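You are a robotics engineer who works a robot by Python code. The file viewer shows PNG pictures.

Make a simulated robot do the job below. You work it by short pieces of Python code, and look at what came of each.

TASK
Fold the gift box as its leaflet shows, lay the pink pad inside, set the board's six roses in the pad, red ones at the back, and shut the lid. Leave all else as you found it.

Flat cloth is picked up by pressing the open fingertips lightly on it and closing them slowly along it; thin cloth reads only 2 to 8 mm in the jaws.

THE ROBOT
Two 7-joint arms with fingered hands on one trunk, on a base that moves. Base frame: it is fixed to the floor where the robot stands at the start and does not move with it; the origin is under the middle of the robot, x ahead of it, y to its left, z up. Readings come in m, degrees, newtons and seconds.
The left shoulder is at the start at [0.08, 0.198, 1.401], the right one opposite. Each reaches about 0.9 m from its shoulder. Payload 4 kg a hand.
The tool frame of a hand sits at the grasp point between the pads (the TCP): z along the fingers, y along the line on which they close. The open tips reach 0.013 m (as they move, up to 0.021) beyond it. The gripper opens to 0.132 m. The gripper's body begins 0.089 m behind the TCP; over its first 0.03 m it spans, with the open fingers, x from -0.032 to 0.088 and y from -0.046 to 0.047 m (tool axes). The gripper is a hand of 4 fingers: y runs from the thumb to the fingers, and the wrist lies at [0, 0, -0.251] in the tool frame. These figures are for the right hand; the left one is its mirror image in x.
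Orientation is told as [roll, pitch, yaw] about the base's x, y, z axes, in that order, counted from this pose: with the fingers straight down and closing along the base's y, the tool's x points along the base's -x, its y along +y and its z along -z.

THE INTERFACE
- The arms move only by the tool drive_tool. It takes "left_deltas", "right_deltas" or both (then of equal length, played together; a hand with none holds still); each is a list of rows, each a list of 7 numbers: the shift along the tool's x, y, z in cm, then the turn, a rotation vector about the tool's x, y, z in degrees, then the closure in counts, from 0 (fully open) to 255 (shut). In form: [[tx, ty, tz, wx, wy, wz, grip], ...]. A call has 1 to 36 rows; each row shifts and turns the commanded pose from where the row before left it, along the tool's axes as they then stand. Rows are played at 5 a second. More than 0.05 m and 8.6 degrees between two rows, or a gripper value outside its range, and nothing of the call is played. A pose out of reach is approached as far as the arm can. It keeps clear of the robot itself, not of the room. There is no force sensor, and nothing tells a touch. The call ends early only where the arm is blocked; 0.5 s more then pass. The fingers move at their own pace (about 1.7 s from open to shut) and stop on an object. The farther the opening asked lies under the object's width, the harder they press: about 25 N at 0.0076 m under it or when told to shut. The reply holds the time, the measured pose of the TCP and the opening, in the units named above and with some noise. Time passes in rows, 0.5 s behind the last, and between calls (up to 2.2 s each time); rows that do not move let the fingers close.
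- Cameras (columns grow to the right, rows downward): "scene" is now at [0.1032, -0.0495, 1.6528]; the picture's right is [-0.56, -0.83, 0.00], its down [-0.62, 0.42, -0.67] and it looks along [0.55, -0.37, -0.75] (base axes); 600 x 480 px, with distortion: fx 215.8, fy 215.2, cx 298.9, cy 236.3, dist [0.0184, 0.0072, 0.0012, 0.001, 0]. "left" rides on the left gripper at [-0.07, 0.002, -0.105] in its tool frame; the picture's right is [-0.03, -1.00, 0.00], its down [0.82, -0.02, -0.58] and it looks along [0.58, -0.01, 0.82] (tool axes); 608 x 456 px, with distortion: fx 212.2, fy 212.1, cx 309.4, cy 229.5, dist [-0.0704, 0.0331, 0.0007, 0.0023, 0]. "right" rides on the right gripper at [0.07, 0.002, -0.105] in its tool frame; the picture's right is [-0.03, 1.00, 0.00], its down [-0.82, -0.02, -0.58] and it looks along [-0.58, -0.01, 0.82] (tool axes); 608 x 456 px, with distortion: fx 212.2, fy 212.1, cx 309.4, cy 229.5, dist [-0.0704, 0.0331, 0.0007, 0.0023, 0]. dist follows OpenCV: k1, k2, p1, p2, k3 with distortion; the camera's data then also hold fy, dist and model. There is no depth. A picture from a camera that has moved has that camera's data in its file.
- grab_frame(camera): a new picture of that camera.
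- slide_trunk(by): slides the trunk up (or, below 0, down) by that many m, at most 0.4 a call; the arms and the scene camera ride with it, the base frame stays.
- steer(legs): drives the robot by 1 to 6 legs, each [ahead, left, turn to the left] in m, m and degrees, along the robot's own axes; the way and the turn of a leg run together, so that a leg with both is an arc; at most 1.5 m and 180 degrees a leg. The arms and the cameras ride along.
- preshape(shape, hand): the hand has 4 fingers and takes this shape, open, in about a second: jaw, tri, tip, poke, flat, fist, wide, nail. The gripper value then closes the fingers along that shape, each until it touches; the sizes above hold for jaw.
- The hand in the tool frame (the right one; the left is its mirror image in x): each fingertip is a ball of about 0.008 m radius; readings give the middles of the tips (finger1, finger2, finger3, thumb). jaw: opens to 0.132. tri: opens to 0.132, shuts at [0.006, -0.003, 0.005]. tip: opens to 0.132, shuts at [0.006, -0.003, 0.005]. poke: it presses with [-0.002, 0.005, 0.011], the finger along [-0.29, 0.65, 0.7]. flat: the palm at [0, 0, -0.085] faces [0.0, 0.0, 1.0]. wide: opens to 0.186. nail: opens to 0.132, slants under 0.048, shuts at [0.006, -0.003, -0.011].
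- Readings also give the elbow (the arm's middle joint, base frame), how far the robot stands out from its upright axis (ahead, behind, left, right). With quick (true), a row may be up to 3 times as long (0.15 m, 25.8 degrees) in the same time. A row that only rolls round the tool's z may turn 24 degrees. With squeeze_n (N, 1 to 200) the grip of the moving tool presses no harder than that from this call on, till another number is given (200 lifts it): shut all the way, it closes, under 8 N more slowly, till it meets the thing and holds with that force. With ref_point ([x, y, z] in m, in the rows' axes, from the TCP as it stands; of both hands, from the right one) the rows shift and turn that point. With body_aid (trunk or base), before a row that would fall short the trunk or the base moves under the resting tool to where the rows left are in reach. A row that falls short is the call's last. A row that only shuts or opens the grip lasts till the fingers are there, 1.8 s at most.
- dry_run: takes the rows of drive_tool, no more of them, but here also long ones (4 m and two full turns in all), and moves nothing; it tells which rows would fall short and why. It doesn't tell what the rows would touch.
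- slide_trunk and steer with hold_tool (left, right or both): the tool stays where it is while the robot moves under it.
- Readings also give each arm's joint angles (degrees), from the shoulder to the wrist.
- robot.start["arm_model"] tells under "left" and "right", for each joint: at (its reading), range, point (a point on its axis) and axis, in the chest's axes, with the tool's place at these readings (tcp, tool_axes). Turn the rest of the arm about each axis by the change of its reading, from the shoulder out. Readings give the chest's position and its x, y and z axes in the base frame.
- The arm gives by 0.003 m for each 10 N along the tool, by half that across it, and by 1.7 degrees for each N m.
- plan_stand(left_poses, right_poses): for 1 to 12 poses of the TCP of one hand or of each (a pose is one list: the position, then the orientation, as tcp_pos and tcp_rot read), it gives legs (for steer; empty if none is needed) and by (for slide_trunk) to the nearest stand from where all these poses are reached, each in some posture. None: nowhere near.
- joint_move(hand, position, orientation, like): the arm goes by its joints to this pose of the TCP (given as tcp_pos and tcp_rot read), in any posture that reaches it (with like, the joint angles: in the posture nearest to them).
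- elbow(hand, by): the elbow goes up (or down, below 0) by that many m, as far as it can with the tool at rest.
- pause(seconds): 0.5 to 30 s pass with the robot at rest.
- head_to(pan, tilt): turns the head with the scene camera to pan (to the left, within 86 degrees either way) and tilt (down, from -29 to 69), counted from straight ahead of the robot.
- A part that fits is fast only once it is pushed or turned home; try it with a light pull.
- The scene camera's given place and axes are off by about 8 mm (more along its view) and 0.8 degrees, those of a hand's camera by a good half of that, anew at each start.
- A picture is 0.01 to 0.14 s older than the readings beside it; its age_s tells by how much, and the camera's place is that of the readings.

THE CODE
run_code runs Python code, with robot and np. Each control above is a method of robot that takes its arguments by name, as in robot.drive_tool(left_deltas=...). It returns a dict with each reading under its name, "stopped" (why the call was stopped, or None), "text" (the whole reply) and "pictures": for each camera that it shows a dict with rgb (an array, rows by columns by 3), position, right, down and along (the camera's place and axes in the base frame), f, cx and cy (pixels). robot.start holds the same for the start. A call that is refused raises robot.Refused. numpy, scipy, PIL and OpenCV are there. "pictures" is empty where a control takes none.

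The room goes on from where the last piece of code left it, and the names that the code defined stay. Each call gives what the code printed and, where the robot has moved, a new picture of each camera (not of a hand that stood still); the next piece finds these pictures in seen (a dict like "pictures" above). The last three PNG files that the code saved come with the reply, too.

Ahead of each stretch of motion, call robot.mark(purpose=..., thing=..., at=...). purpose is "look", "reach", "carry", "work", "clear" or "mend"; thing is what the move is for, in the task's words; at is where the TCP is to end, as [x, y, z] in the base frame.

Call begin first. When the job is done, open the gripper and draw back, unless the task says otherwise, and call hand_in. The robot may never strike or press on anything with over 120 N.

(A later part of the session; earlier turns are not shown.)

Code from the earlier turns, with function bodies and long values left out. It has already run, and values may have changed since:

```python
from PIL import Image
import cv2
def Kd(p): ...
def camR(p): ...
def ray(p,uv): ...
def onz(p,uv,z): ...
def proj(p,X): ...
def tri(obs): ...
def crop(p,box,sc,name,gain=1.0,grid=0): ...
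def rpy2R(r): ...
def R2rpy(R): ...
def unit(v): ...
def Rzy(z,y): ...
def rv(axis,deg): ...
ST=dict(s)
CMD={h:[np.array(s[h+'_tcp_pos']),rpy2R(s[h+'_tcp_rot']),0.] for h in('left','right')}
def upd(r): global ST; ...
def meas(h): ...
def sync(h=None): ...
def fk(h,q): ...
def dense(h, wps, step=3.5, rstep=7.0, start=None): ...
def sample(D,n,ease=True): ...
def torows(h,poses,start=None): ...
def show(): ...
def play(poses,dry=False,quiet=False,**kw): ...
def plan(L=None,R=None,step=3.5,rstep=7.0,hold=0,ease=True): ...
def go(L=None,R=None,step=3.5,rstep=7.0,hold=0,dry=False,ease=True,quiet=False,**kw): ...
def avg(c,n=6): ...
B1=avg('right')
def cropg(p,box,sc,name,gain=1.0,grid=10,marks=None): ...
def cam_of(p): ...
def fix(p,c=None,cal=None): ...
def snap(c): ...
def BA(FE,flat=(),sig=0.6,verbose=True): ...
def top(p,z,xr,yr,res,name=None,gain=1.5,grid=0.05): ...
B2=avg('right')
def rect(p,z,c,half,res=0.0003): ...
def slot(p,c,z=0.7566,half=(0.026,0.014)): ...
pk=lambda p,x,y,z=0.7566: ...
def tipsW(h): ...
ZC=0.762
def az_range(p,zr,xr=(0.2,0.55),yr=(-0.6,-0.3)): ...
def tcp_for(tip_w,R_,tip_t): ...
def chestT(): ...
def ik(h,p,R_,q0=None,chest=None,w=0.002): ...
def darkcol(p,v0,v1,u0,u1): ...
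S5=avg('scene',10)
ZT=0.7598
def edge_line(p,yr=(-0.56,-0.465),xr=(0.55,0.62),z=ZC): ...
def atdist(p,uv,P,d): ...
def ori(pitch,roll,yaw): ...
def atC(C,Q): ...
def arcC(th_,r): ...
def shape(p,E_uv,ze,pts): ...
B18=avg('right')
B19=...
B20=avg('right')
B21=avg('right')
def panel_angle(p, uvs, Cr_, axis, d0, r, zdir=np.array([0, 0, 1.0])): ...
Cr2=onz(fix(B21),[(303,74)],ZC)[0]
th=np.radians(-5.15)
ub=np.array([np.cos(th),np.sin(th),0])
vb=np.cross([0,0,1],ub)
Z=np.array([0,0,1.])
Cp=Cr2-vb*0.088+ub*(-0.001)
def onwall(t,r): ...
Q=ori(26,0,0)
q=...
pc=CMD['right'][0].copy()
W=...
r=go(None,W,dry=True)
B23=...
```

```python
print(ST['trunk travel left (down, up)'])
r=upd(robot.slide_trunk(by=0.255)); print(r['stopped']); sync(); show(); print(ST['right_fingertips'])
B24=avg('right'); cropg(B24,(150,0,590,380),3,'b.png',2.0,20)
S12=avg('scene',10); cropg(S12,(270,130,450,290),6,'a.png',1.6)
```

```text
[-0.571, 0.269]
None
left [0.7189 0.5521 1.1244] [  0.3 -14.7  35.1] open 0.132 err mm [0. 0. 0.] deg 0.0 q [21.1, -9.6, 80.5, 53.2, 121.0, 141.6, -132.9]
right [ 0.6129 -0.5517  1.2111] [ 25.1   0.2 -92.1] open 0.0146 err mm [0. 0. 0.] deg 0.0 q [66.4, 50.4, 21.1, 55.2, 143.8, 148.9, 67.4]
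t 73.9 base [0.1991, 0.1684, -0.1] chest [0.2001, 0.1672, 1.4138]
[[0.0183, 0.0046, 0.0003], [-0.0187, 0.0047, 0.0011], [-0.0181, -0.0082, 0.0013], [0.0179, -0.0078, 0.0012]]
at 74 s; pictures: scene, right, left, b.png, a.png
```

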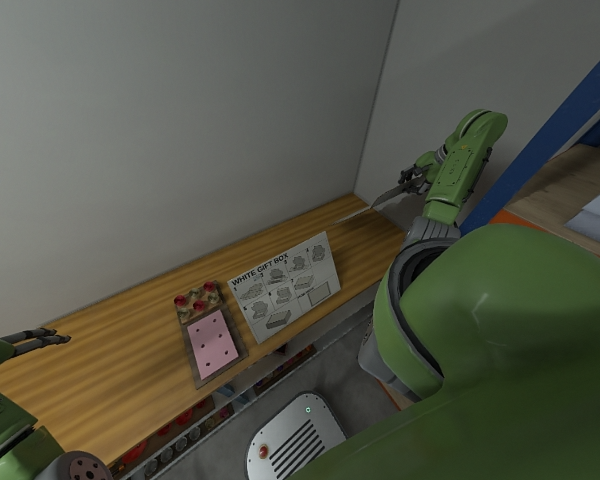

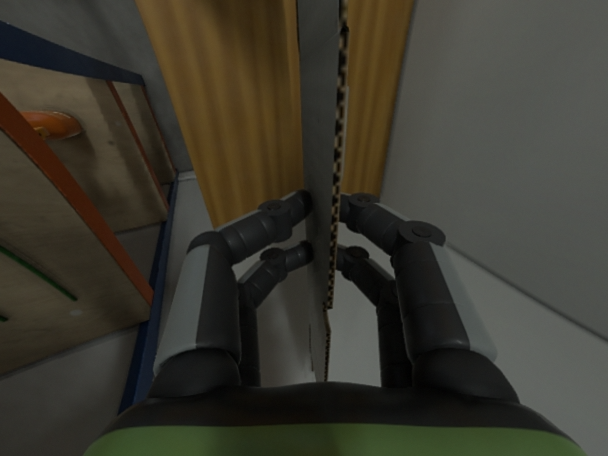

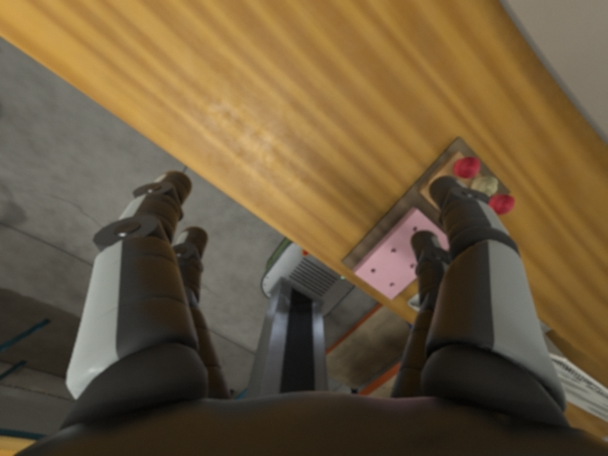

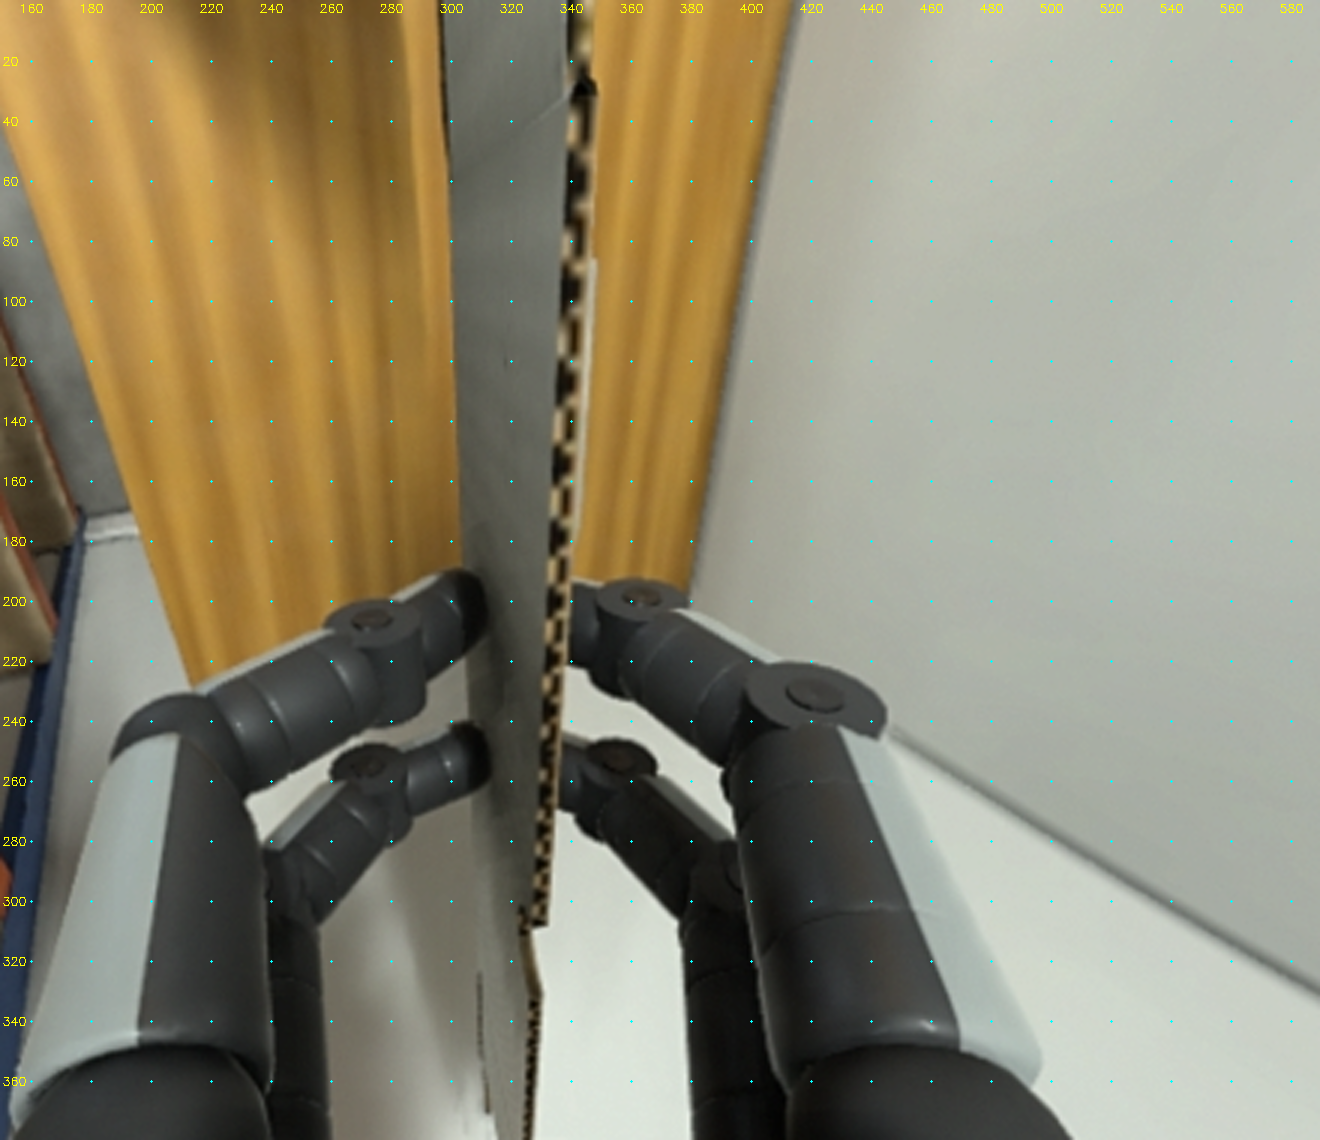

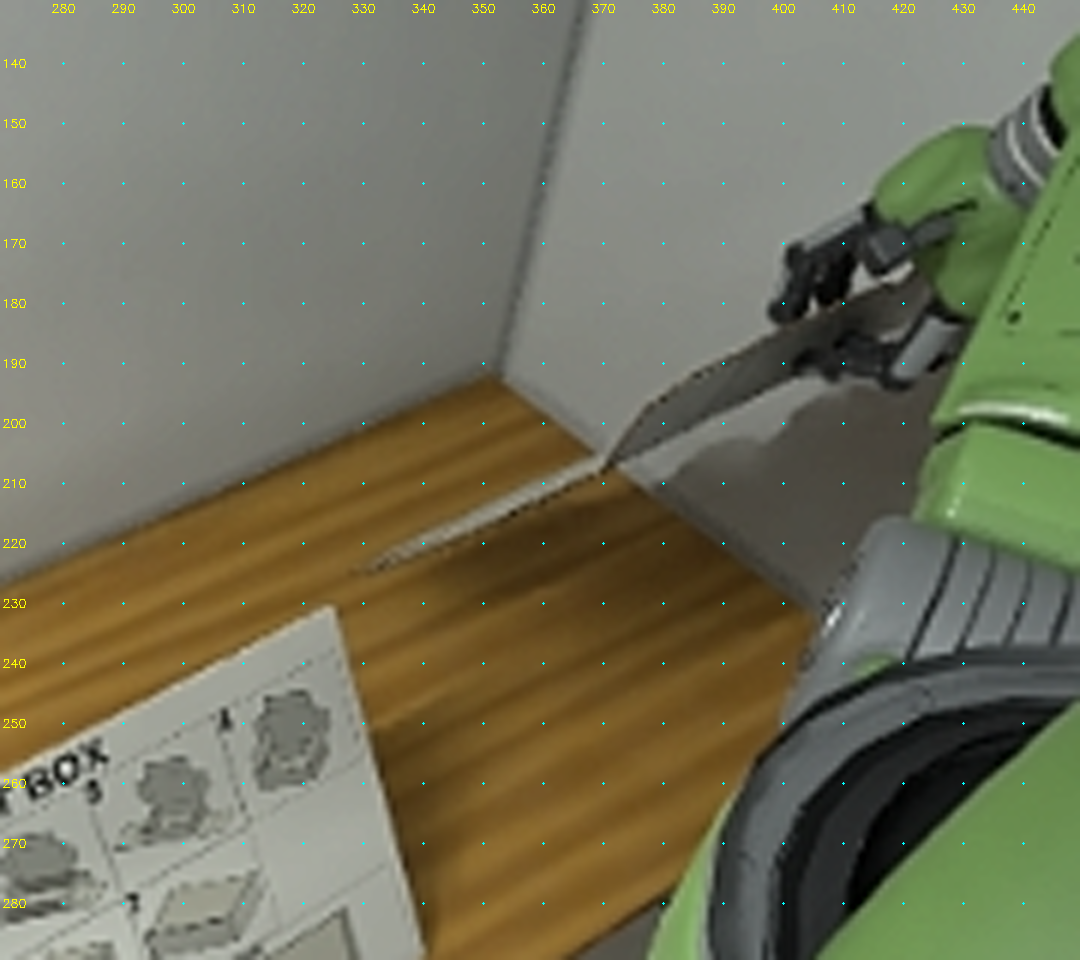

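```python
ub=np.array([1.,0,0]); vb=np.array([0,1.,0]); Rb=rpy2R([0,0,-90])
W=[(np.array([0.665,-0.525,1.275]),ori(38,0,-2),255),(np.array([0.685,-0.40,1.30]),ori(42,0,-1),255),(np.array([0.70,-0.2,1.30]),ori(42,0,0),255),(np.array([0.72,0.02,1.29]),ori(40,0,0),255)]
q=None
for w in W: q,e,ea,_=ik('right',w[0],w[1],q); print(w[0],q.round(0),round(e,1))
r=go(None,W,step=3,rstep=4,dry=True)
```

```text
[ 0.665 -0.525  1.275] [ 65.  50.  21.  63. 159. 143.  81.] 0.0
[ 0.685 -0.4    1.3  ] [ 57.  30.  40.  80. 149. 159.  82.] 0.0
[ 0.7 -0.2  1.3] [ 34.  -6.  75.  88. 132. 163.  92.] 0.0
[0.72 0.02 1.29] [-10. -13.  79.  90. 102. 160. 113.] 0.0
every row is in reach
right fingertips at the last pose, as now bent (base frame): [[0.725, 0.038, 1.292], [0.725, 0.002, 1.292], [0.715, 0.002, 1.283], [0.715, 0.038, 1.283]]
at 74 s; pictures: scene
```

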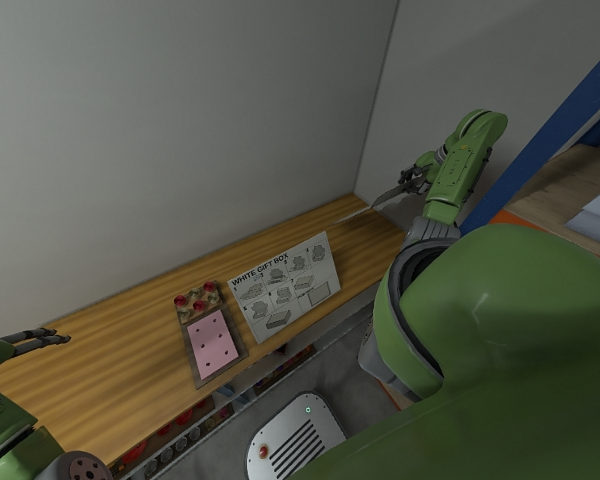

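```python
go(None,W,step=3,rstep=4); print(ST['right_fingertips'])
r=upd(robot.head_to(pan=0,tilt=50))
```

```text
left [0.7189 0.5542 1.1249] [  0.2 -14.7  35.1] open 0.132 err mm [0.  2.1 0.5] deg 0.1 q [21.0, -9.0, 77.9, 55.5, 120.6, 142.1, -133.2]
right [0.7199 0.0209 1.2896] [ 40.2   0.1 -89.9] open 0.0142 err mm [-0.1  0.9 -0.4] deg 0.2 q [-9.7, -11.6, 75.9, 93.2, 100.6, 161.9, 111.8]
t 79.3 base [0.1991, 0.1684, -0.1] chest [0.1994, 0.1681, 1.4178]
[[0.0183, 0.0046, 0.0003], [-0.0187, 0.0047, 0.0011], [-0.0181, -0.0082, 0.0013], [0.0179, -0.0078, 0.0012]]
at 81 s; pictures: scene, right
```

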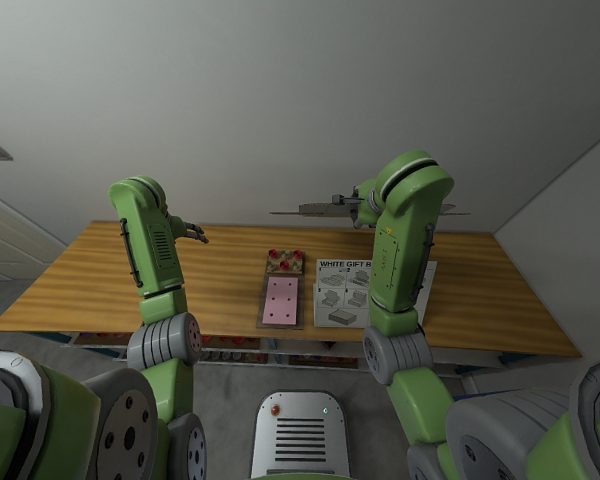

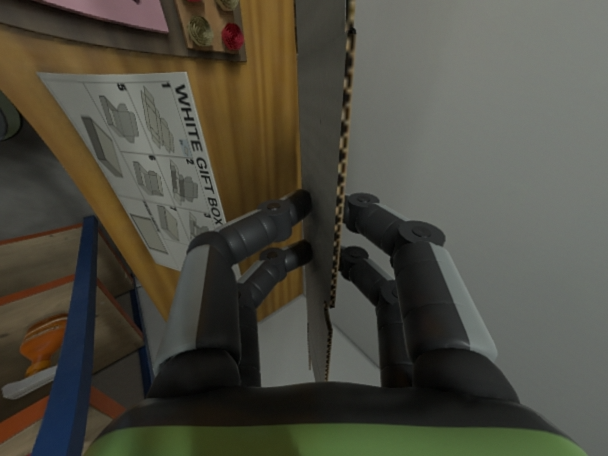

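```python
S13=avg('scene',8)
r=upd(robot.steer(legs=[[-0.07,0.77,0]])); print(r['stopped']); sync(); show(); print(ST['right_fingertips'])
S14=avg('scene',8)
top(S14,ZT,(0.45,1.25),(0.1,1.45),0.001,'a.png',1.4);
```

```text
None
left [0.6549 1.3142 1.1253] [  0.  -14.7  34.7] open 0.132 err mm [0. 0. 0.] deg 0.0 q [20.9, -9.1, 78.0, 55.5, 120.5, 142.2, -133.2]
right [0.6535 0.781  1.2897] [ 40.1  -0.2 -90.4] open 0.0142 err mm [0. 0. 0.] deg 0.0 q [-9.5, -11.7, 75.9, 93.3, 100.8, 161.9, 111.7]
t 85.2 base [0.1286, 0.9297, -0.3] chest [0.1332, 0.9354, 1.419]
[[0.0183, 0.0046, 0.0003], [-0.0187, 0.0047, 0.0011], [-0.0181, -0.0082, 0.0013], [0.0181, -0.0089, 0.0027]]
at 85 s; pictures: scene, right, left, a.png
```

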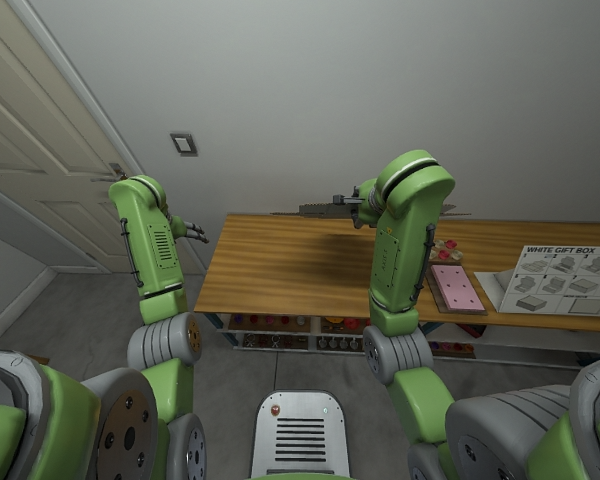

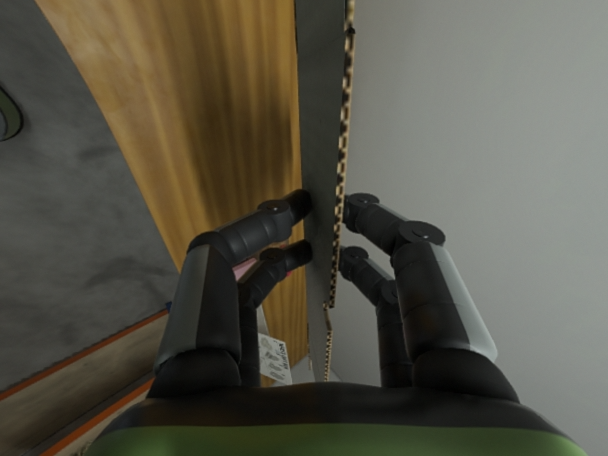

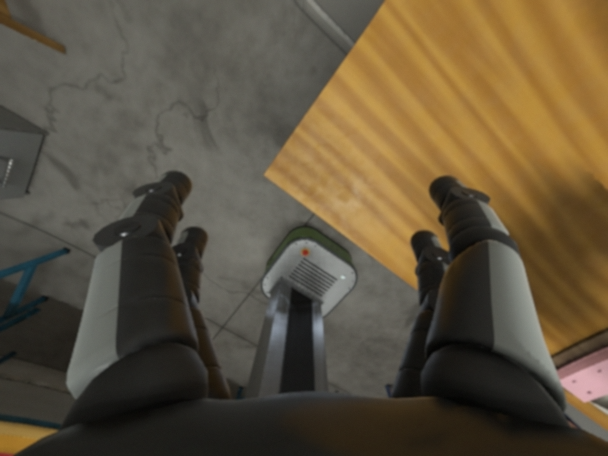

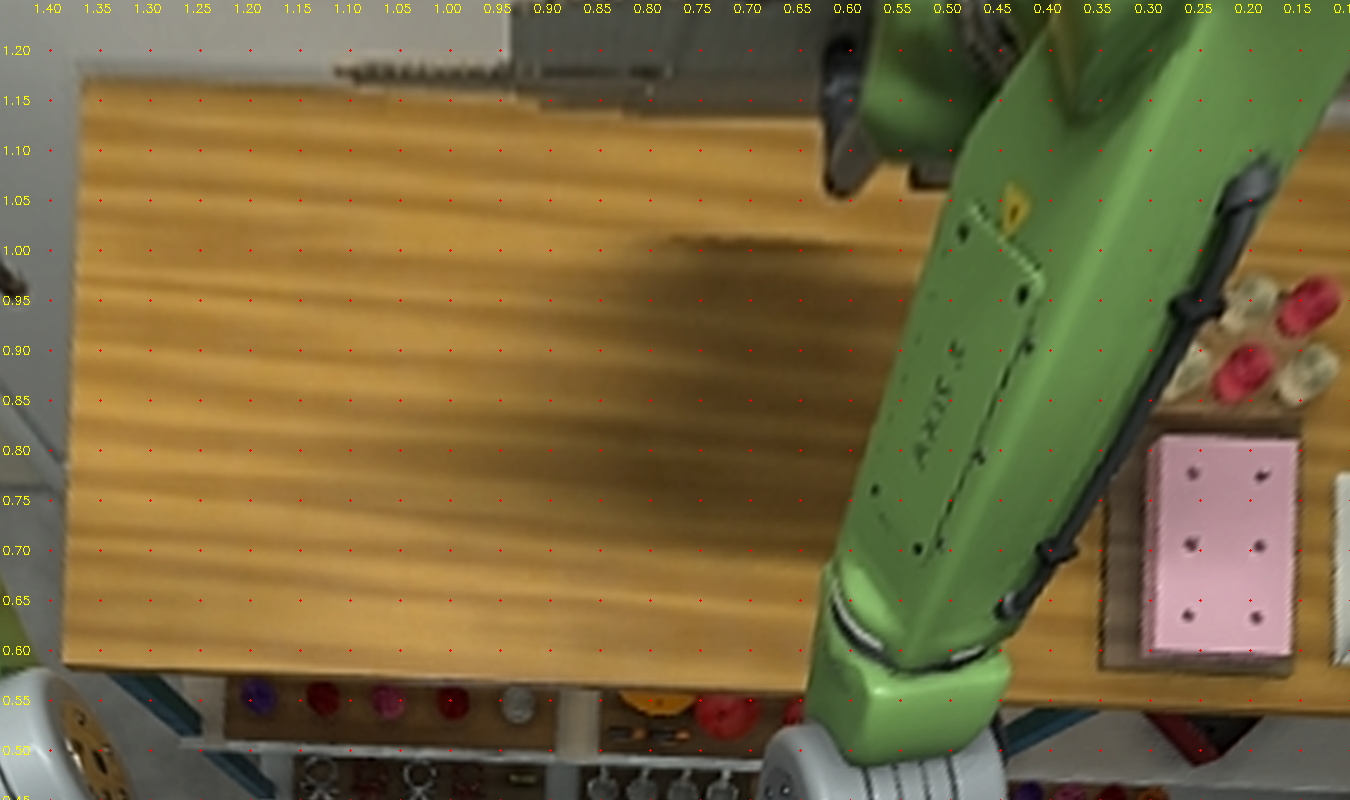

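```python
def tool_ray(uv,h='right'):
    p={'position':np.array([0.07 if h=='right' else -0.07,0.002,-0.105]),'right':(B1['right']),'f':212.2,'fy':212.1,'cx':309.4,'cy':229.5,'dist':B1['dist']}
    Rr=rpy2R([0,-25.1,-39.8]); q=fix(B1); return (q['position']-np.array([0.5391,-0.363,0.9316]))@Rr, ray(q,uv)[0]@Rr
def onx(uv,x): o,r_=tool_ray(uv); return (o+r_*(x-o[0])/r_[0]).round(4)
print('open',onx((462,203),.027),onx((485,243),.028))
print('closed',onx((362,199),.027),onx((421,231),.028),onx((273,207),.027),onx((323,203),.018), onx((355,255),-.009))
print('nail',onx((411,206),.027),onx((487,246),.028),onx((362,213),.018))
cropg(B23,(130,170,520,400),3,'a.png',2.5,20)
cropg(S14,(330,150,460,260),8,'b.png',1.5,10)
cropg(S5,(0,300,200,420),6,'c.png',1.5,10)
```

```text
open [ 0.027   0.0735 -0.0161] [ 0.028   0.0621 -0.0486]
closed [ 0.027   0.0248 -0.0104] [ 0.028   0.0418 -0.0404] [ 0.027  -0.0197 -0.0169] [0.018  0.0058 0.0029] [-0.009   0.0245 -0.0127]
nail [ 0.027   0.0468 -0.0185] [ 0.028   0.0616 -0.0503] [ 0.018   0.0261 -0.0092]
at 85 s; pictures: a.png, b.png, c.png
```

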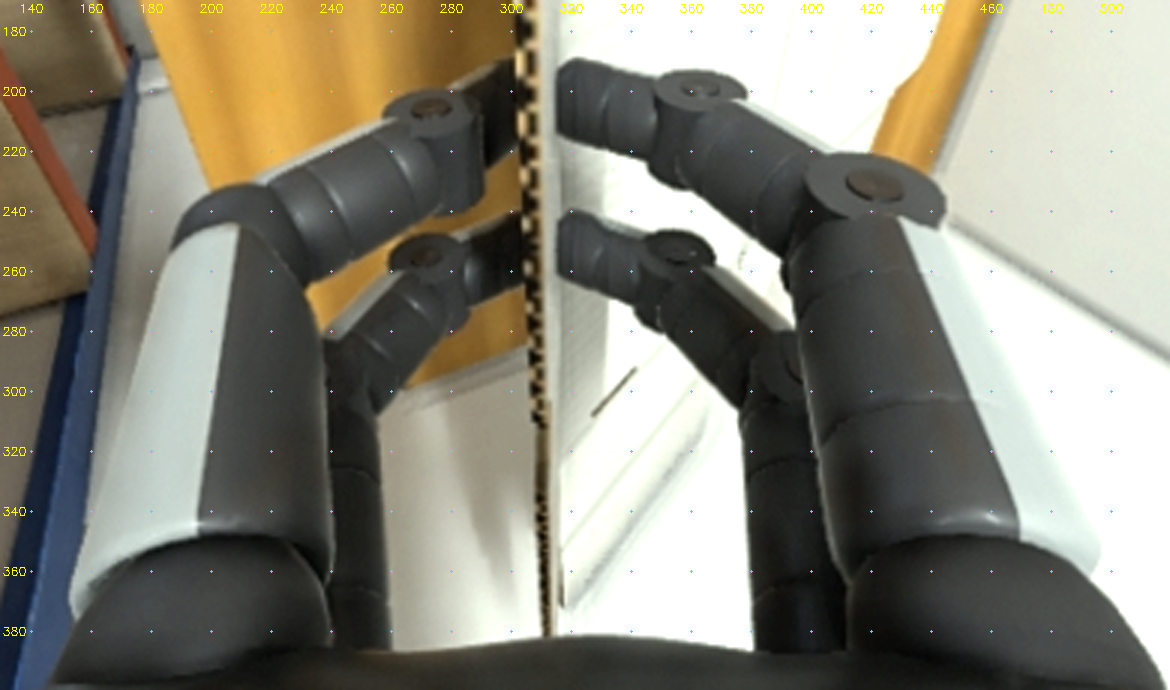

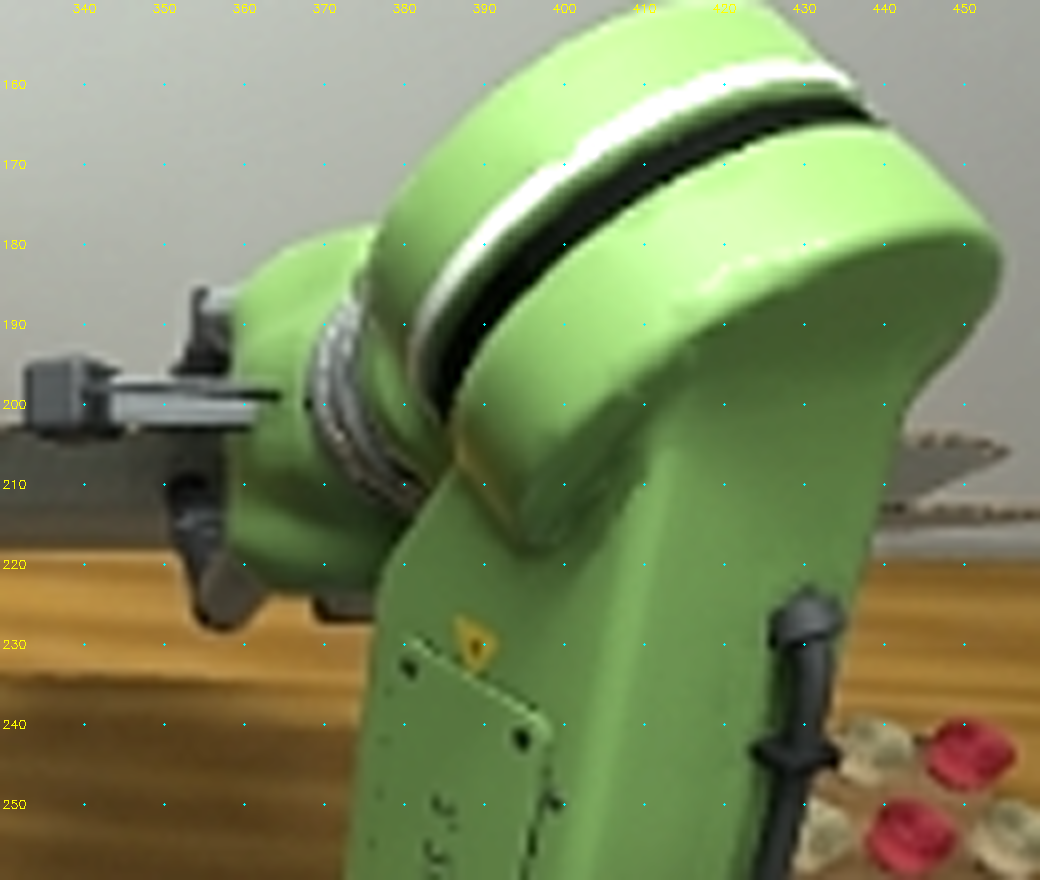

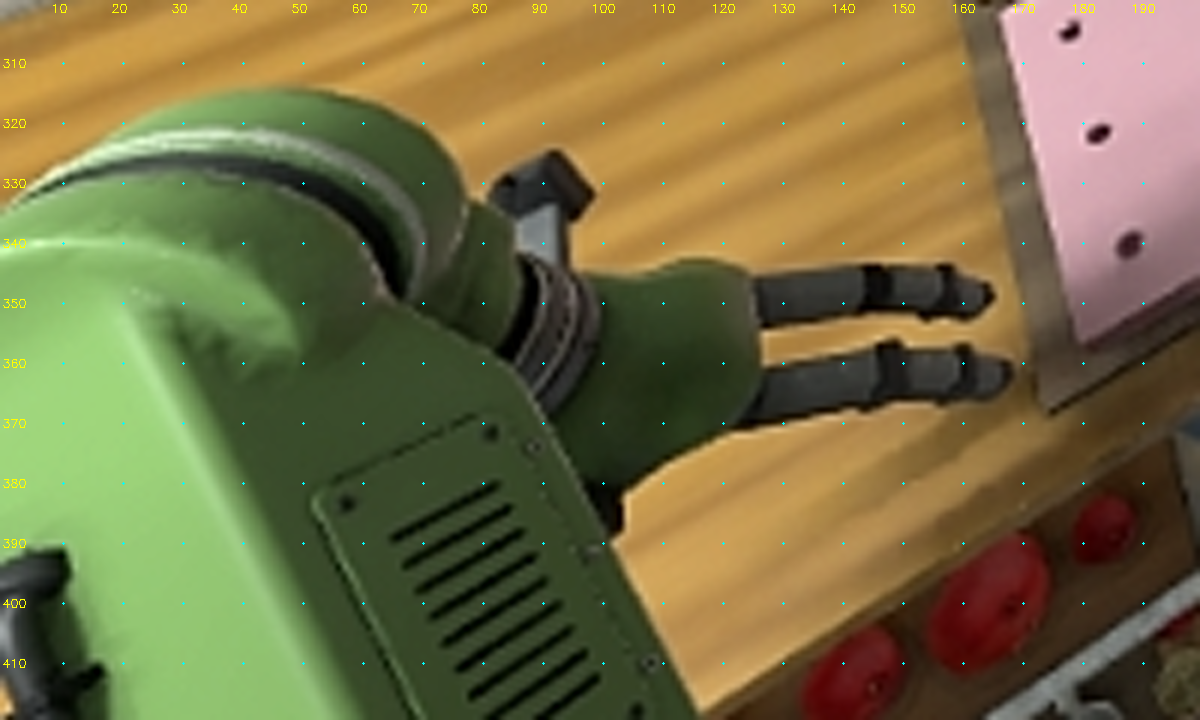

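```python
from matplotlib.path import Path as MPath
HB=0.0725; UB=0.157; VB=0.121
def grid_poly(poly,st=0.005):
    poly=np.array(poly,float); lo,hi=poly.min(0),poly.max(0)
    g=np.array([(a,b) for a in np.arange(lo[0],hi[0],st) for b in np.arange(lo[1],hi[1],st)]); g=g[MPath(poly).contains_points(g)]
    e=[poly[i]+(poly[(i+1)%len(poly)]-poly[i])*t for i in range(len(poly)) for t in np.linspace(0,1,max(2,int(np.linalg.norm(poly[(i+1)%len(poly)]-poly[i])/0.003)),endpoint=False)]
    return np.c_[np.vstack([g,e]),np.zeros(len(g)+len(e))]
U1=UB+HB; U2=U1+0.153; U3=U2+0.069
PAN={'base':(None,None,None,[(0,-VB),(UB,-VB),(UB,VB),(0,VB)]),
 'F':('base',(0,0),(0,1),[(0,-.119),(0,.119),(-.072,.119),(-.072,-.119)]),
 'B':('base',(UB,0),(0,-1),[(UB,-.119),(U1,-.119),(U1,.119),(UB,.119)]),
 'L':('B',(U1,0),(0,-1),[(U1,-.111),(U2,-.111),(U2,.111),(U1,.111)]),
 'T':('L',(U2,0),(0,-1),[(U2,-.105),(U3-.02,-.104),(U3,-.085),(U3,.085),(U3-.02,.104),(U2,.105)])}
for sg,n in((1,'l'),(-1,'r')):
    m=lambda P:[(a,sg*b) for a,b in P]
    PAN['EF'+n]=('F',(0,sg*.119),(sg,0),m([(-.002,.119),(-.002,.192),(-.052,.192),(-.070,.167),(-.070,.119)]))
    PAN['EB'+n]=('B',(0,sg*.119),(sg,0),m([(UB+.002,.119),(UB+.002,.192),(UB+.052,.192),(UB+.070,.167),(UB+.070,.119)]))
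    PAN['D'+n]=('L',(0,sg*.111),(sg,0),m([(U1+.003,.111),(U1+.012,.132),(U1+.035,.157),(U1+.067,.174),(U1+.125,.174),(U2-.008,.111)]))
    PAN['S'+n]=('base',(0,sg*VB),(sg,0),m([(0,VB),(0,.195),(UB,.195),(UB,VB)]))
    PAN['R'+n]=('S'+n,(0,sg*.195),(sg,0),m([(.002,.195),(.002,.2025),(UB-.002,.2025),(UB-.002,.195)]))
    PAN['I'+n]=('R'+n,(0,sg*.2025),(sg,0),m([(.004,.2025),(.004,.276),(UB-.004,.276),(UB-.004,.2025)]))
PG={k:grid_poly(v[3]) for k,v in PAN.items()}
def boxT(ang,pose):
    T={}
    for k,(par,pt_,ax,_) in PAN.items():
        if par is None: T[k]=pose; continue
        Ri=rv([ax[0],ax[1],0],ang.get(k,0.)); p=np.array([pt_[0],pt_[1],0.]); Ti=np.eye(4); Ti[:3,:3]=Ri; Ti[:3,3]=p-Ri@p; T[k]=T[par]@Ti
    return T
def mkpose(o,yaw=0,slope=0):
    T=np.eye(4); T[:3,:3]=rv([0,0,1],yaw)@rv([0,1,0],slope); T[:3,3]=o; return T
def app(T,P): P=np.array(P,float); return P@T[:3,:3].T+T[:3,3]
def boxpts(ang,pose): return {k:app(T,PG[k]) for k,T in boxT(ang,pose).items()}
def handcaps(h,p,R_,g,shape='jaw'):
    a=np.clip(g/255,0,1); caps=[]
    o=np.array([(.031,-.092),(.062,-.0486),(.0735,-.016),(.074,.005)]); c=np.array([(.031,-.092),(.039,-.040),(.022,-.011),(.008,.005)]); J=o*(1-a)+c*a
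    if shape=='wide':
        w=np.array([(.031,-.092),(.070,-.056),(.091,-.030),(.101,-.012)]); J=w*(1-a)+c*a
    for x in(.018,-.018):
        for s_ in(1,-1):
            P=[np.array([x,s_*y,z]) for y,z in J]; nm=('+' if x>0 else '-')+('f' if s_>0 else 't')
            caps+=[(nm+'1',P[0],P[1],.011),(nm+'2',P[1],P[2],.0095),(nm+'3',P[2],P[3],.008)]
    cx=.076 if h=='right' else -.076
    for s_ in(1,-1): caps.append(('body',np.array([0,s_*.014,-.118]),np.array([0,s_*.010,-.135]),.033))
    caps+=[('palm',np.array([0,-.03,-.10]),np.array([0,.03,-.10]),.014),('cam',np.array([cx,0,-.112]),np.array([cx*.6,0,-.135]),.017),('neck',np.array([0,0,-.14]),np.array([0,0,-.2]),.034),('wrist',np.array([0,0,-.235]),np.array([0,0,-.25]),.06)]
    return [(n,p+R_@a_,p+R_@b_,r_) for n,a_,b_,r_ in caps]
def segd(P,a,b):
    d=b-a; t=np.clip((P-a)@d/(d@d),0,1); return np.linalg.norm(P-a-t[:,None]*d,axis=1)
def clear(caps,BP,lim=0.012,only=None):
    out={}
    for k,P in BP.items():
        if only and k not in only: continue
        best=min(((segd(P,a,b).min()-r_-.0013,n) for n,a,b,r_ in caps))
        if best[0]<lim: out[k]=(round(best[0]*1000,1),best[1])
    zb=min(((min(x[2] if x[0]>0.536+0.036*x[1]-r_*.7 else 9 for x in(a,b))-r_-ZT,n) for n,a,b,r_ in caps))
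    if zb[0]<lim and not only: out['bench']=(round(zb[0]*1000,1),zb[1])
    return out
def armcaps(h,p,R_,q0=None,chest=None):
    q,e,ea,pts=ik(h,p,R_,q0,chest); w=p-.251*R_[:,2]
    return q,e,ea,[('fore',pts[3],w,.048),('upper',pts[2],pts[3],.06),('sh',pts[1],pts[2],.06)]
def capd(c1,c2):
    best=(9,'')
    for n,a,b,r_ in c1:
        P=a+np.linspace(0,1,12)[:,None]*(b-a)
        for n2,a2,b2,r2 in c2:
            d=segd(P,a2,b2).min()-r_-r2
            if d<best[0]: best=(d,n+'/'+n2)
    return round(best[0]*1000),best[1]
def drawbox(p,ang,pose,name,box=None,sc=2,gain=1.5,extra=None):
    rgb=p['rgb']; box=box or (0,0,rgb.shape[1],rgb.shape[0]); x0,y0,x1,y1=box
    a=cv2.resize(np.clip(rgb[y0:y1,x0:x1]*float(gain),0,255).astype('u1'),None,fx=sc,fy=sc,interpolation=cv2.INTER_CUBIC); q=fix(p)
    for k,T in boxT(ang,pose).items():
        poly=np.array(PAN[k][3]); P=np.vstack([np.linspace(poly[i],poly[(i+1)%len(poly)],7) for i in range(len(poly))]); W_=app(T,np.c_[P,np.zeros(len(P))])
        Xc=(W_-q['position'])@camR(q); ok=(Xc[:,2]>0.01)&(np.hypot(Xc[:,0],Xc[:,1])<2.0*Xc[:,2]); uv=(proj(q,W_)-[x0,y0]+.5)*sc
        for i in range(len(uv)-1):
            if ok[i] and ok[i+1]: cv2.line(a,tuple(np.round(uv[i]*16).astype(int).tolist()),tuple(np.round(uv[i+1]*16).astype(int).tolist()),(255,0,0),1,cv2.LINE_AA,4)
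    Image.fromarray(a).save(name)
# check with the picture of the half-folded front wall
drawbox(B21,{'F':46.5},mkpose(Cr2-np.array([np.sin(np.radians(5.15)),np.cos(np.radians(5.15)),0])*0.1195+[0,0,-0.0005],-5.15),'a.png')
drawbox(B2,{},mkpose([0.6555,-0.580,0.7615],-6.45),'b.png')
```

```text
Traceback (most recent call last):
  File "code56", line 2, in <module>
    from matplotlib.path import Path as MPath
ModuleNotFoundError: No module named 'matplotlib'
at 85 s; pictures: none, as the robot has not moved
```

```python
HB=0.0725; UB=0.157; VB=0.121
def grid_poly(poly,st=0.005):
    poly=np.array(poly,float); lo,hi=poly.min(0),poly.max(0); cn=(poly*1000).astype('f4')
    g=np.array([(a,b) for a in np.arange(lo[0],hi[0],st) for b in np.arange(lo[1],hi[1],st) if cv2.pointPolygonTest(cn,(a*1000,b*1000),False)>=0]).reshape(-1,2)
    e=[poly[i]+(poly[(i+1)%len(poly)]-poly[i])*t for i in range(len(poly)) for t in np.linspace(0,1,max(2,int(np.linalg.norm(poly[(i+1)%len(poly)]-poly[i])/0.003)),endpoint=False)]
    return np.c_[np.vstack([g,e]),np.zeros(len(g)+len(e))]
U1=UB+HB; U2=U1+0.153; U3=U2+0.069
def mkpan():
    global PAN,PG
    PAN={'base':(None,None,None,[(0,-VB),(UB,-VB),(UB,VB),(0,VB)]),
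     'F':('base',(0,0),(0,1),[(0,-.119),(0,.119),(-.072,.119),(-.072,-.119)]),
     'B':('base',(UB,0),(0,-1),[(UB,-.119),(U1,-.119),(U1,.119),(UB,.119)]),
     'L':('B',(U1,0),(0,-1),[(U1,-.111),(U2,-.111),(U2,.111),(U1,.111)]),
     'T':('L',(U2,0),(0,-1),[(U2,-.105),(U3-.02,-.104),(U3,-.085),(U3,.085),(U3-.02,.104),(U2,.105)])}
    for sg,n in((1,'l'),(-1,'r')):
        m=lambda P:[(a,sg*b) for a,b in P]
        PAN['EF'+n]=('F',(0,sg*.119),(sg,0),m([(-.002,.119),(-.002,.192),(-.052,.192),(-.070,.167),(-.070,.119)]))
        PAN['EB'+n]=('B',(0,sg*.119),(sg,0),m([(UB+.002,.119),(UB+.002,.192),(UB+.052,.192),(UB+.070,.167),(UB+.070,.119)]))
        PAN['D'+n]=('L',(0,sg*.111),(sg,0),m([(U1+.003,.111),(U1+.012,.132),(U1+.035,.157),(U1+.067,.174),(U1+.125,.174),(U2-.008,.111)]))
        PAN['S'+n]=('base',(0,sg*VB),(sg,0),m([(0,VB),(0,.195),(UB,.195),(UB,VB)]))
        PAN['R'+n]=('S'+n,(0,sg*.195),(sg,0),m([(.002,.195),(.002,.2025),(UB-.002,.2025),(UB-.002,.195)]))
        PAN['I'+n]=('R'+n,(0,sg*.2025),(sg,0),m([(.004,.2025),(.004,.276),(UB-.004,.276),(UB-.004,.2025)]))
    PG={k:grid_poly(v[3]) for k,v in PAN.items()}
mkpan()
def boxT(ang,pose):
    T={}
    for k,(par,pt_,ax,_) in PAN.items():
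        if par is None: T[k]=pose; continue
        Ri=rv([ax[0],ax[1],0],ang.get(k,0.)); p=np.array([pt_[0],pt_[1],0.]); Ti=np.eye(4); Ti[:3,:3]=Ri; Ti[:3,3]=p-Ri@p; T[k]=T[par]@Ti
    return T
def mkpose(o,yaw=0,slope=0):
    T=np.eye(4); T[:3,:3]=rv([0,0,1],yaw)@rv([0,1,0],slope); T[:3,3]=o; return T
def app(T,P): P=np.array(P,float); return P@T[:3,:3].T+T[:3,3]
def boxpts(ang,pose): return {k:app(T,PG[k]) for k,T in boxT(ang,pose).items()}
def handcaps(h,p,R_,g,shape='jaw'):
    a=np.clip(g/255,0,1); caps=[]
    o=np.array([(.031,-.092),(.062,-.0486),(.0735,-.016),(.074,.005)]); c=np.array([(.031,-.092),(.039,-.040),(.022,-.011),(.008,.005)]); J=o*(1-a)+c*a
    if shape=='wide':
        w=np.array([(.031,-.092),(.070,-.056),(.091,-.030),(.101,-.012)]); J=w*(1-a)+c*a
    for x in(.018,-.018):
        for s_ in(1,-1):
            P=[np.array([x,s_*y,z]) for y,z in J]; nm=('+' if x>0 else '-')+('f' if s_>0 else 't')
            caps+=[(nm+'1',P[0],P[1],.011),(nm+'2',P[1],P[2],.0095),(nm+'3',P[2],P[3],.008)]
    cx=.076 if h=='right' else -.076
    for s_ in(1,-1): caps.append(('body',np.array([0,s_*.014,-.118]),np.array([0,s_*.010,-.135]),.033))
    caps+=[('palm',np.array([0,-.03,-.10]),np.array([0,.03,-.10]),.014),('cam',np.array([cx,0,-.112]),np.array([cx*.6,0,-.135]),.017),('neck',np.array([0,0,-.14]),np.array([0,0,-.2]),.034),('wrist',np.array([0,0,-.235]),np.array([0,0,-.25]),.06)]
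    return [(n,p+R_@a_,p+R_@b_,r_) for n,a_,b_,r_ in caps]
def segd(P,a,b):
    d=b-a; t=np.clip((P-a)@d/(d@d),0,1); return np.linalg.norm(P-a-t[:,None]*d,axis=1)
def clear(caps,BP,lim=0.012,only=None):
    out={}
    for k,P in BP.items():
        if only and k not in only: continue
        best=min(((segd(P,a,b).min()-r_-.0013,n) for n,a,b,r_ in caps))
        if best[0]<lim: out[k]=(round(float(best[0])*1000,1),best[1])
    zb=min(((min(x[2] if x[0]>0.536+0.036*x[1]-r_*.7 else 9 for x in(a,b))-r_-ZT,n) for n,a,b,r_ in caps))
    if zb[0]<lim and not only: out['bench']=(round(float(zb[0])*1000,1),zb[1])
    return out
def armcaps(h,p,R_,q0=None,chest=None):
    q,e,ea,pts=ik(h,p,R_,q0,chest); w=p-.251*R_[:,2]
    return q,e,ea,[('fore',pts[3],w,.048),('upper',pts[2],pts[3],.06),('sh',pts[1],pts[2],.06)]
def capd(c1,c2):
    best=(9,'')
    for n,a,b,r_ in c1:
        P=a+np.linspace(0,1,12)[:,None]*(b-a)
        for n2,a2,b2,r2 in c2:
            d=segd(P,a2,b2).min()-r_-r2
            if d<best[0]: best=(d,n+'/'+n2)
    return round(best[0]*1000),best[1]
def drawbox(p,ang,pose,name,box=None,sc=2,gain=1.5,extra=None):
    rgb=p['rgb']; box=box or (0,0,rgb.shape[1],rgb.shape[0]); x0,y0,x1,y1=box
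    a=cv2.resize(np.clip(rgb[y0:y1,x0:x1]*float(gain),0,255).astype('u1'),None,fx=sc,fy=sc,interpolation=cv2.INTER_CUBIC); q=fix(p)
    for k,T in boxT(ang,pose).items():
        poly=np.array(PAN[k][3]); P=np.vstack([np.linspace(poly[i],poly[(i+1)%len(poly)],7) for i in range(len(poly))]); W_=app(T,np.c_[P,np.zeros(len(P))])
        Xc=(W_-q['position'])@camR(q); ok=(Xc[:,2]>0.01)&(np.hypot(Xc[:,0],Xc[:,1])<2.0*Xc[:,2]); uv=(proj(q,W_)-[x0,y0]+.5)*sc
        for i in range(len(uv)-1):
            if ok[i] and ok[i+1]: cv2.line(a,tuple(np.round(uv[i]*16).astype(int).tolist()),tuple(np.round(uv[i+1]*16).astype(int).tolist()),(255,0,0),1,cv2.LINE_AA,4)
    Image.fromarray(a).save(name)
drawbox(B21,{'F':46.5},mkpose(Cr2-np.array([np.sin(np.radians(5.15)),np.cos(np.radians(5.15)),0])*0.1195+[0,0,-0.0005],-5.15),'a.png')
drawbox(B2,{},mkpose([0.6555,-0.580,0.7615],-6.45),'b.png',(100,0,500,300),3)
```

```text
at 85 s; pictures: a.png, b.png
```

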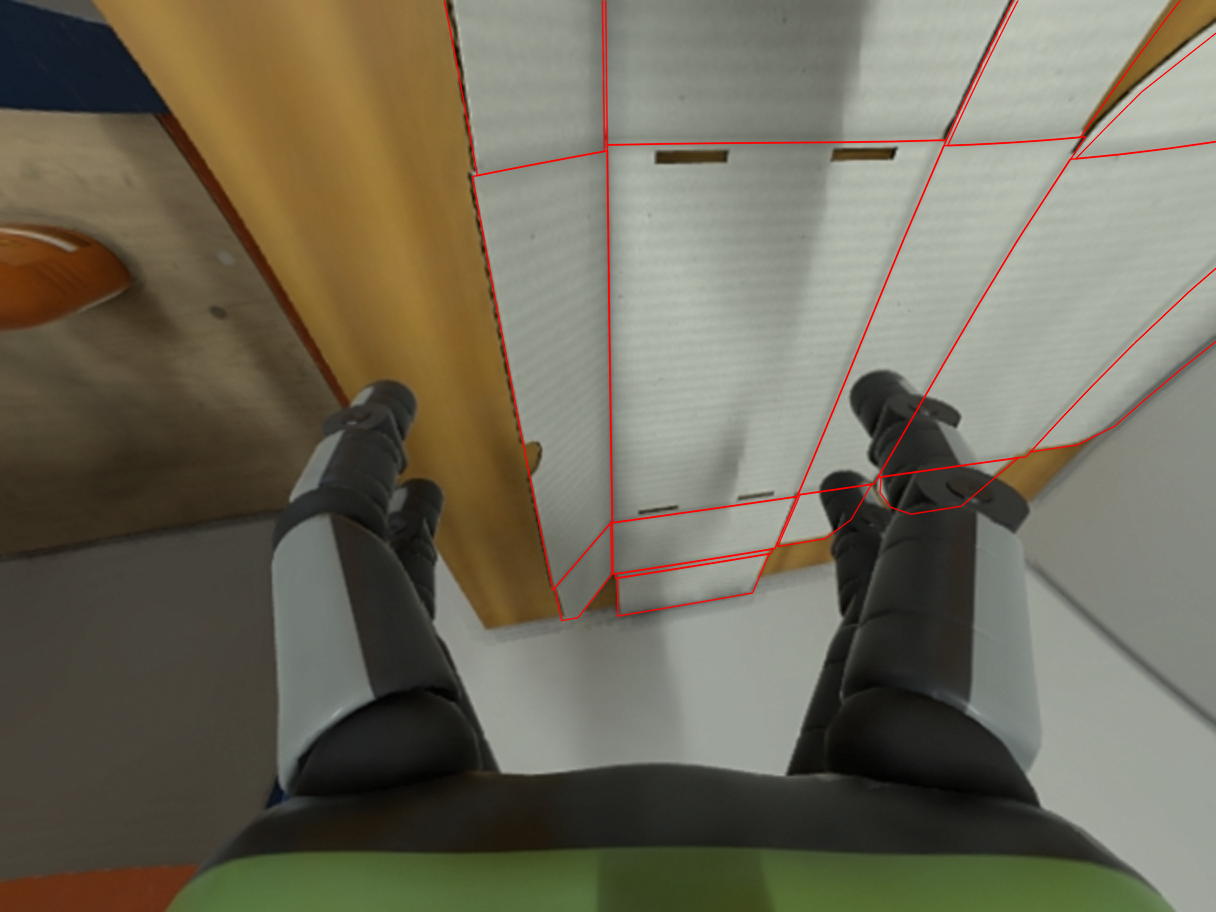

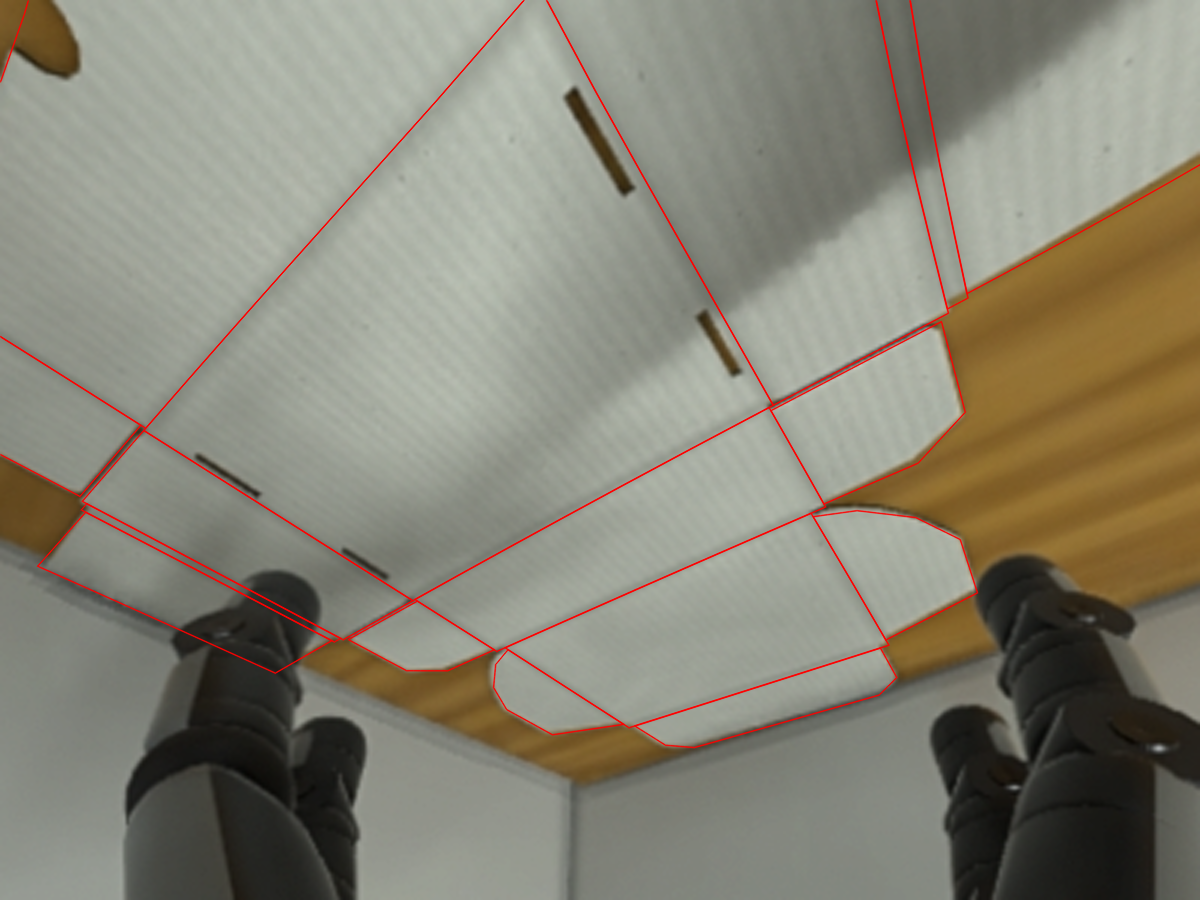

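```python
O=np.array([0.527,0.77,ZT+0.0013]); YAW=-2.0
def setframe(o,yaw):
    global O,YAW,POSE,ub,vb,Rb
    O=np.array(o,float); YAW=yaw; POSE=mkpose(O,yaw); ub=POSE[:3,0].copy(); vb=POSE[:3,1].copy(); Rb=rpy2R([0,0,-90+yaw])
setframe(O,YAW)
def Wb(u,v,z): return O+u*ub+v*vb+z*Z
def Db(u,v,z): return unit(u*ub+v*vb+z*Z)
def Rzx(z,x):
    z=unit(z); x=np.array(x,float); x=unit(x-z*(x@z)); return np.c_[x,np.cross(z,x),z]
def lidpush(beta,alpha,gamma,r_,v=0.085,gap=0.0093):
    b=np.radians(beta); er=np.cos(b)*ub+np.sin(b)*Z; n=-np.sin(b)*ub+np.cos(b)*Z; a=np.radians(alpha); g=np.radians(gamma)
    t=-np.cos(g)*vb+np.sin(g)*er; d=np.cos(a)*t+np.sin(a)*n; cam=np.cos(a)*n-np.sin(a)*t
    Q=Rzx(d,-cam); tip=Wb(UB,v,0)+er*r_-n*gap
    return tip-Q@np.array([-0.018,0,0.005]),Q
chestP=(np.array([0.131,0.933,1.16]),rv(Z,-18.3))
Q1=Rzx(Db(0.05,-1,-0.10),[0,0,-1]); pL1=Wb(0.275,0.09,0.052)
q=np.array([0,30,10,70,100,100,100.])
q,e,ea,ac=armcaps('left',pL1,Q1,q,chestP); print('start',q.round(0),e,ea,ac[0][1].round(3))
hc=handcaps('left',pL1,Q1,255)
for sg in(44,35,28,24):
    ps=mkpose(O+ub*U3*(1-np.cos(np.radians(sg)))+Z*U3*np.sin(np.radians(sg)),YAW,sg); print(sg,clear(hc+ac,boxpts({'F':40},ps),0.02))
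for be in(25,30,35,40,45): print(be,clear(hc+ac,boxpts({'F':46,'B':be},POSE),0.01))
LP=[(45,0,0,.125),(60,8,0,.125),(75,17,0,.125),(90,25,5,.122),(112,33,12,.115),(128,38,20,.108),(140,42,25,.102),(165,44,30,.098)]
for a in LP:
    p_,Q=lidpush(*a); q,e,ea,ac=armcaps('left',p_,Q,q,chestP); print(a,q.round(0),round(e,1),round(ea,1),(p_-.251*Q[:,2]).round(2),clear(handcaps('left',p_,Q,255)+ac,boxpts({'F':46,'B':a[0]},POSE),0.01))
```

```text
start [ 17.  54. -12.  62. 163. 163. 113.] 78.33114618862048 38.84980562528461 [0.542 1.091 0.96 ]
44 {'EBl': (11.4, 'cam'), 'bench': (16.7, 'wrist')}
35 {'L': (14.1, '-f2'), 'EBl': (-2.6, 'cam'), 'Dl': (7.3, '-f1'), 'bench': (16.7, 'wrist')}
28 {'L': (-4.6, '-f2'), 'EBl': (18.1, '-t1'), 'Dl': (-12.0, '-f1'), 'Il': (9.1, 'fore'), 'bench': (16.7, 'wrist')}
24 {'B': (7.7, '-t2'), 'L': (-8.1, '-f2'), 'EBl': (2.5, '-t1'), 'Dl': (-5.8, '-f2'), 'Il': (-1.1, 'fore'), 'bench': (16.7, 'wrist')}
25 {'B': (4.9, '+t1'), 'L': (-6.8, '-f2'), 'EBl': (3.7, '+t1'), 'Dl': (-10.3, '-f1')}
30 {'B': (5.5, '+t1'), 'L': (-5.8, '-f3'), 'EBl': (4.4, '+t1'), 'Dl': (-7.0, '-f1')}
35 {'B': (8.5, '+t1'), 'L': (-8.6, '-t3'), 'EBl': (7.5, '+t1'), 'Dl': (-2.3, '-t2')}
40 {'L': (-9.9, '-t2'), 'Dl': (-9.5, '-t2')}
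45 {'L': (-1.6, '-t2'), 'Dl': (-9.9, '-t1')}
(45, 0, 0, 0.125) [ 17.  59. -12.  51. 163. 163.  61.] 62.9 42.2 [0.8  1.1  0.83] {'B': (7.4, '-t1'), 'L': (-1.5, '-t2'), 'EBl': (6.2, '-t1'), 'Dl': (-3.0, '-t1')}
(60, 8, 0, 0.125) [ 17.  71. -12.  22. 163. 163.  26.] 59.4 39.6 [0.81 1.1  0.84] {'L': (0.1, '-f3'), 'Dl': (2.1, '-f2')}
(75, 17, 0, 0.125) [ 16.  78. -12.   5. 163. 163.  -0.] 55.2 31.8 [0.83 1.08 0.86] {'L': (0.1, '-t3'), 'Dl': (5.7, '-f2')}
(90, 25, 5, 0.122) [ 15.  87. -25.   3. 163. 163. -22.] 44.1 25.5 [0.83 1.07 0.86] {'L': (0.1, '-t3'), 'Dl': (7.8, '-f2')}
(112, 33, 12, 0.115) [ 11.  86. -25.   3. 163. 163. -47.] 19.2 15.3 [0.82 1.05 0.89] {'L': (0.0, '-t3'), 'Dl': (9.1, '-f2')}
(128, 38, 20, 0.108) [  9.  84. -25.   3. 163. 163. -65.] 15.8 7.1 [0.81 1.02 0.91] {'L': (0.3, '-f3'), 'Dl': (9.5, '-f2')}
(140, 42, 25, 0.102) [  8.  83. -25.   3. 163. 160. -75.] 19.2 7.3 [0.8  1.01 0.93] {'B': (9.7, '-t2'), 'L': (0.2, '-f3')}
(165, 44, 30, 0.098) [  4.  84. -25.   3. 163. 147. -83.] 39.7 18.8 [0.73 1.   0.96] {'B': (8.4, '-t3'), 'L': (0.3, '-f3')}
at 85 s; pictures: none, as the robot has not moved
```

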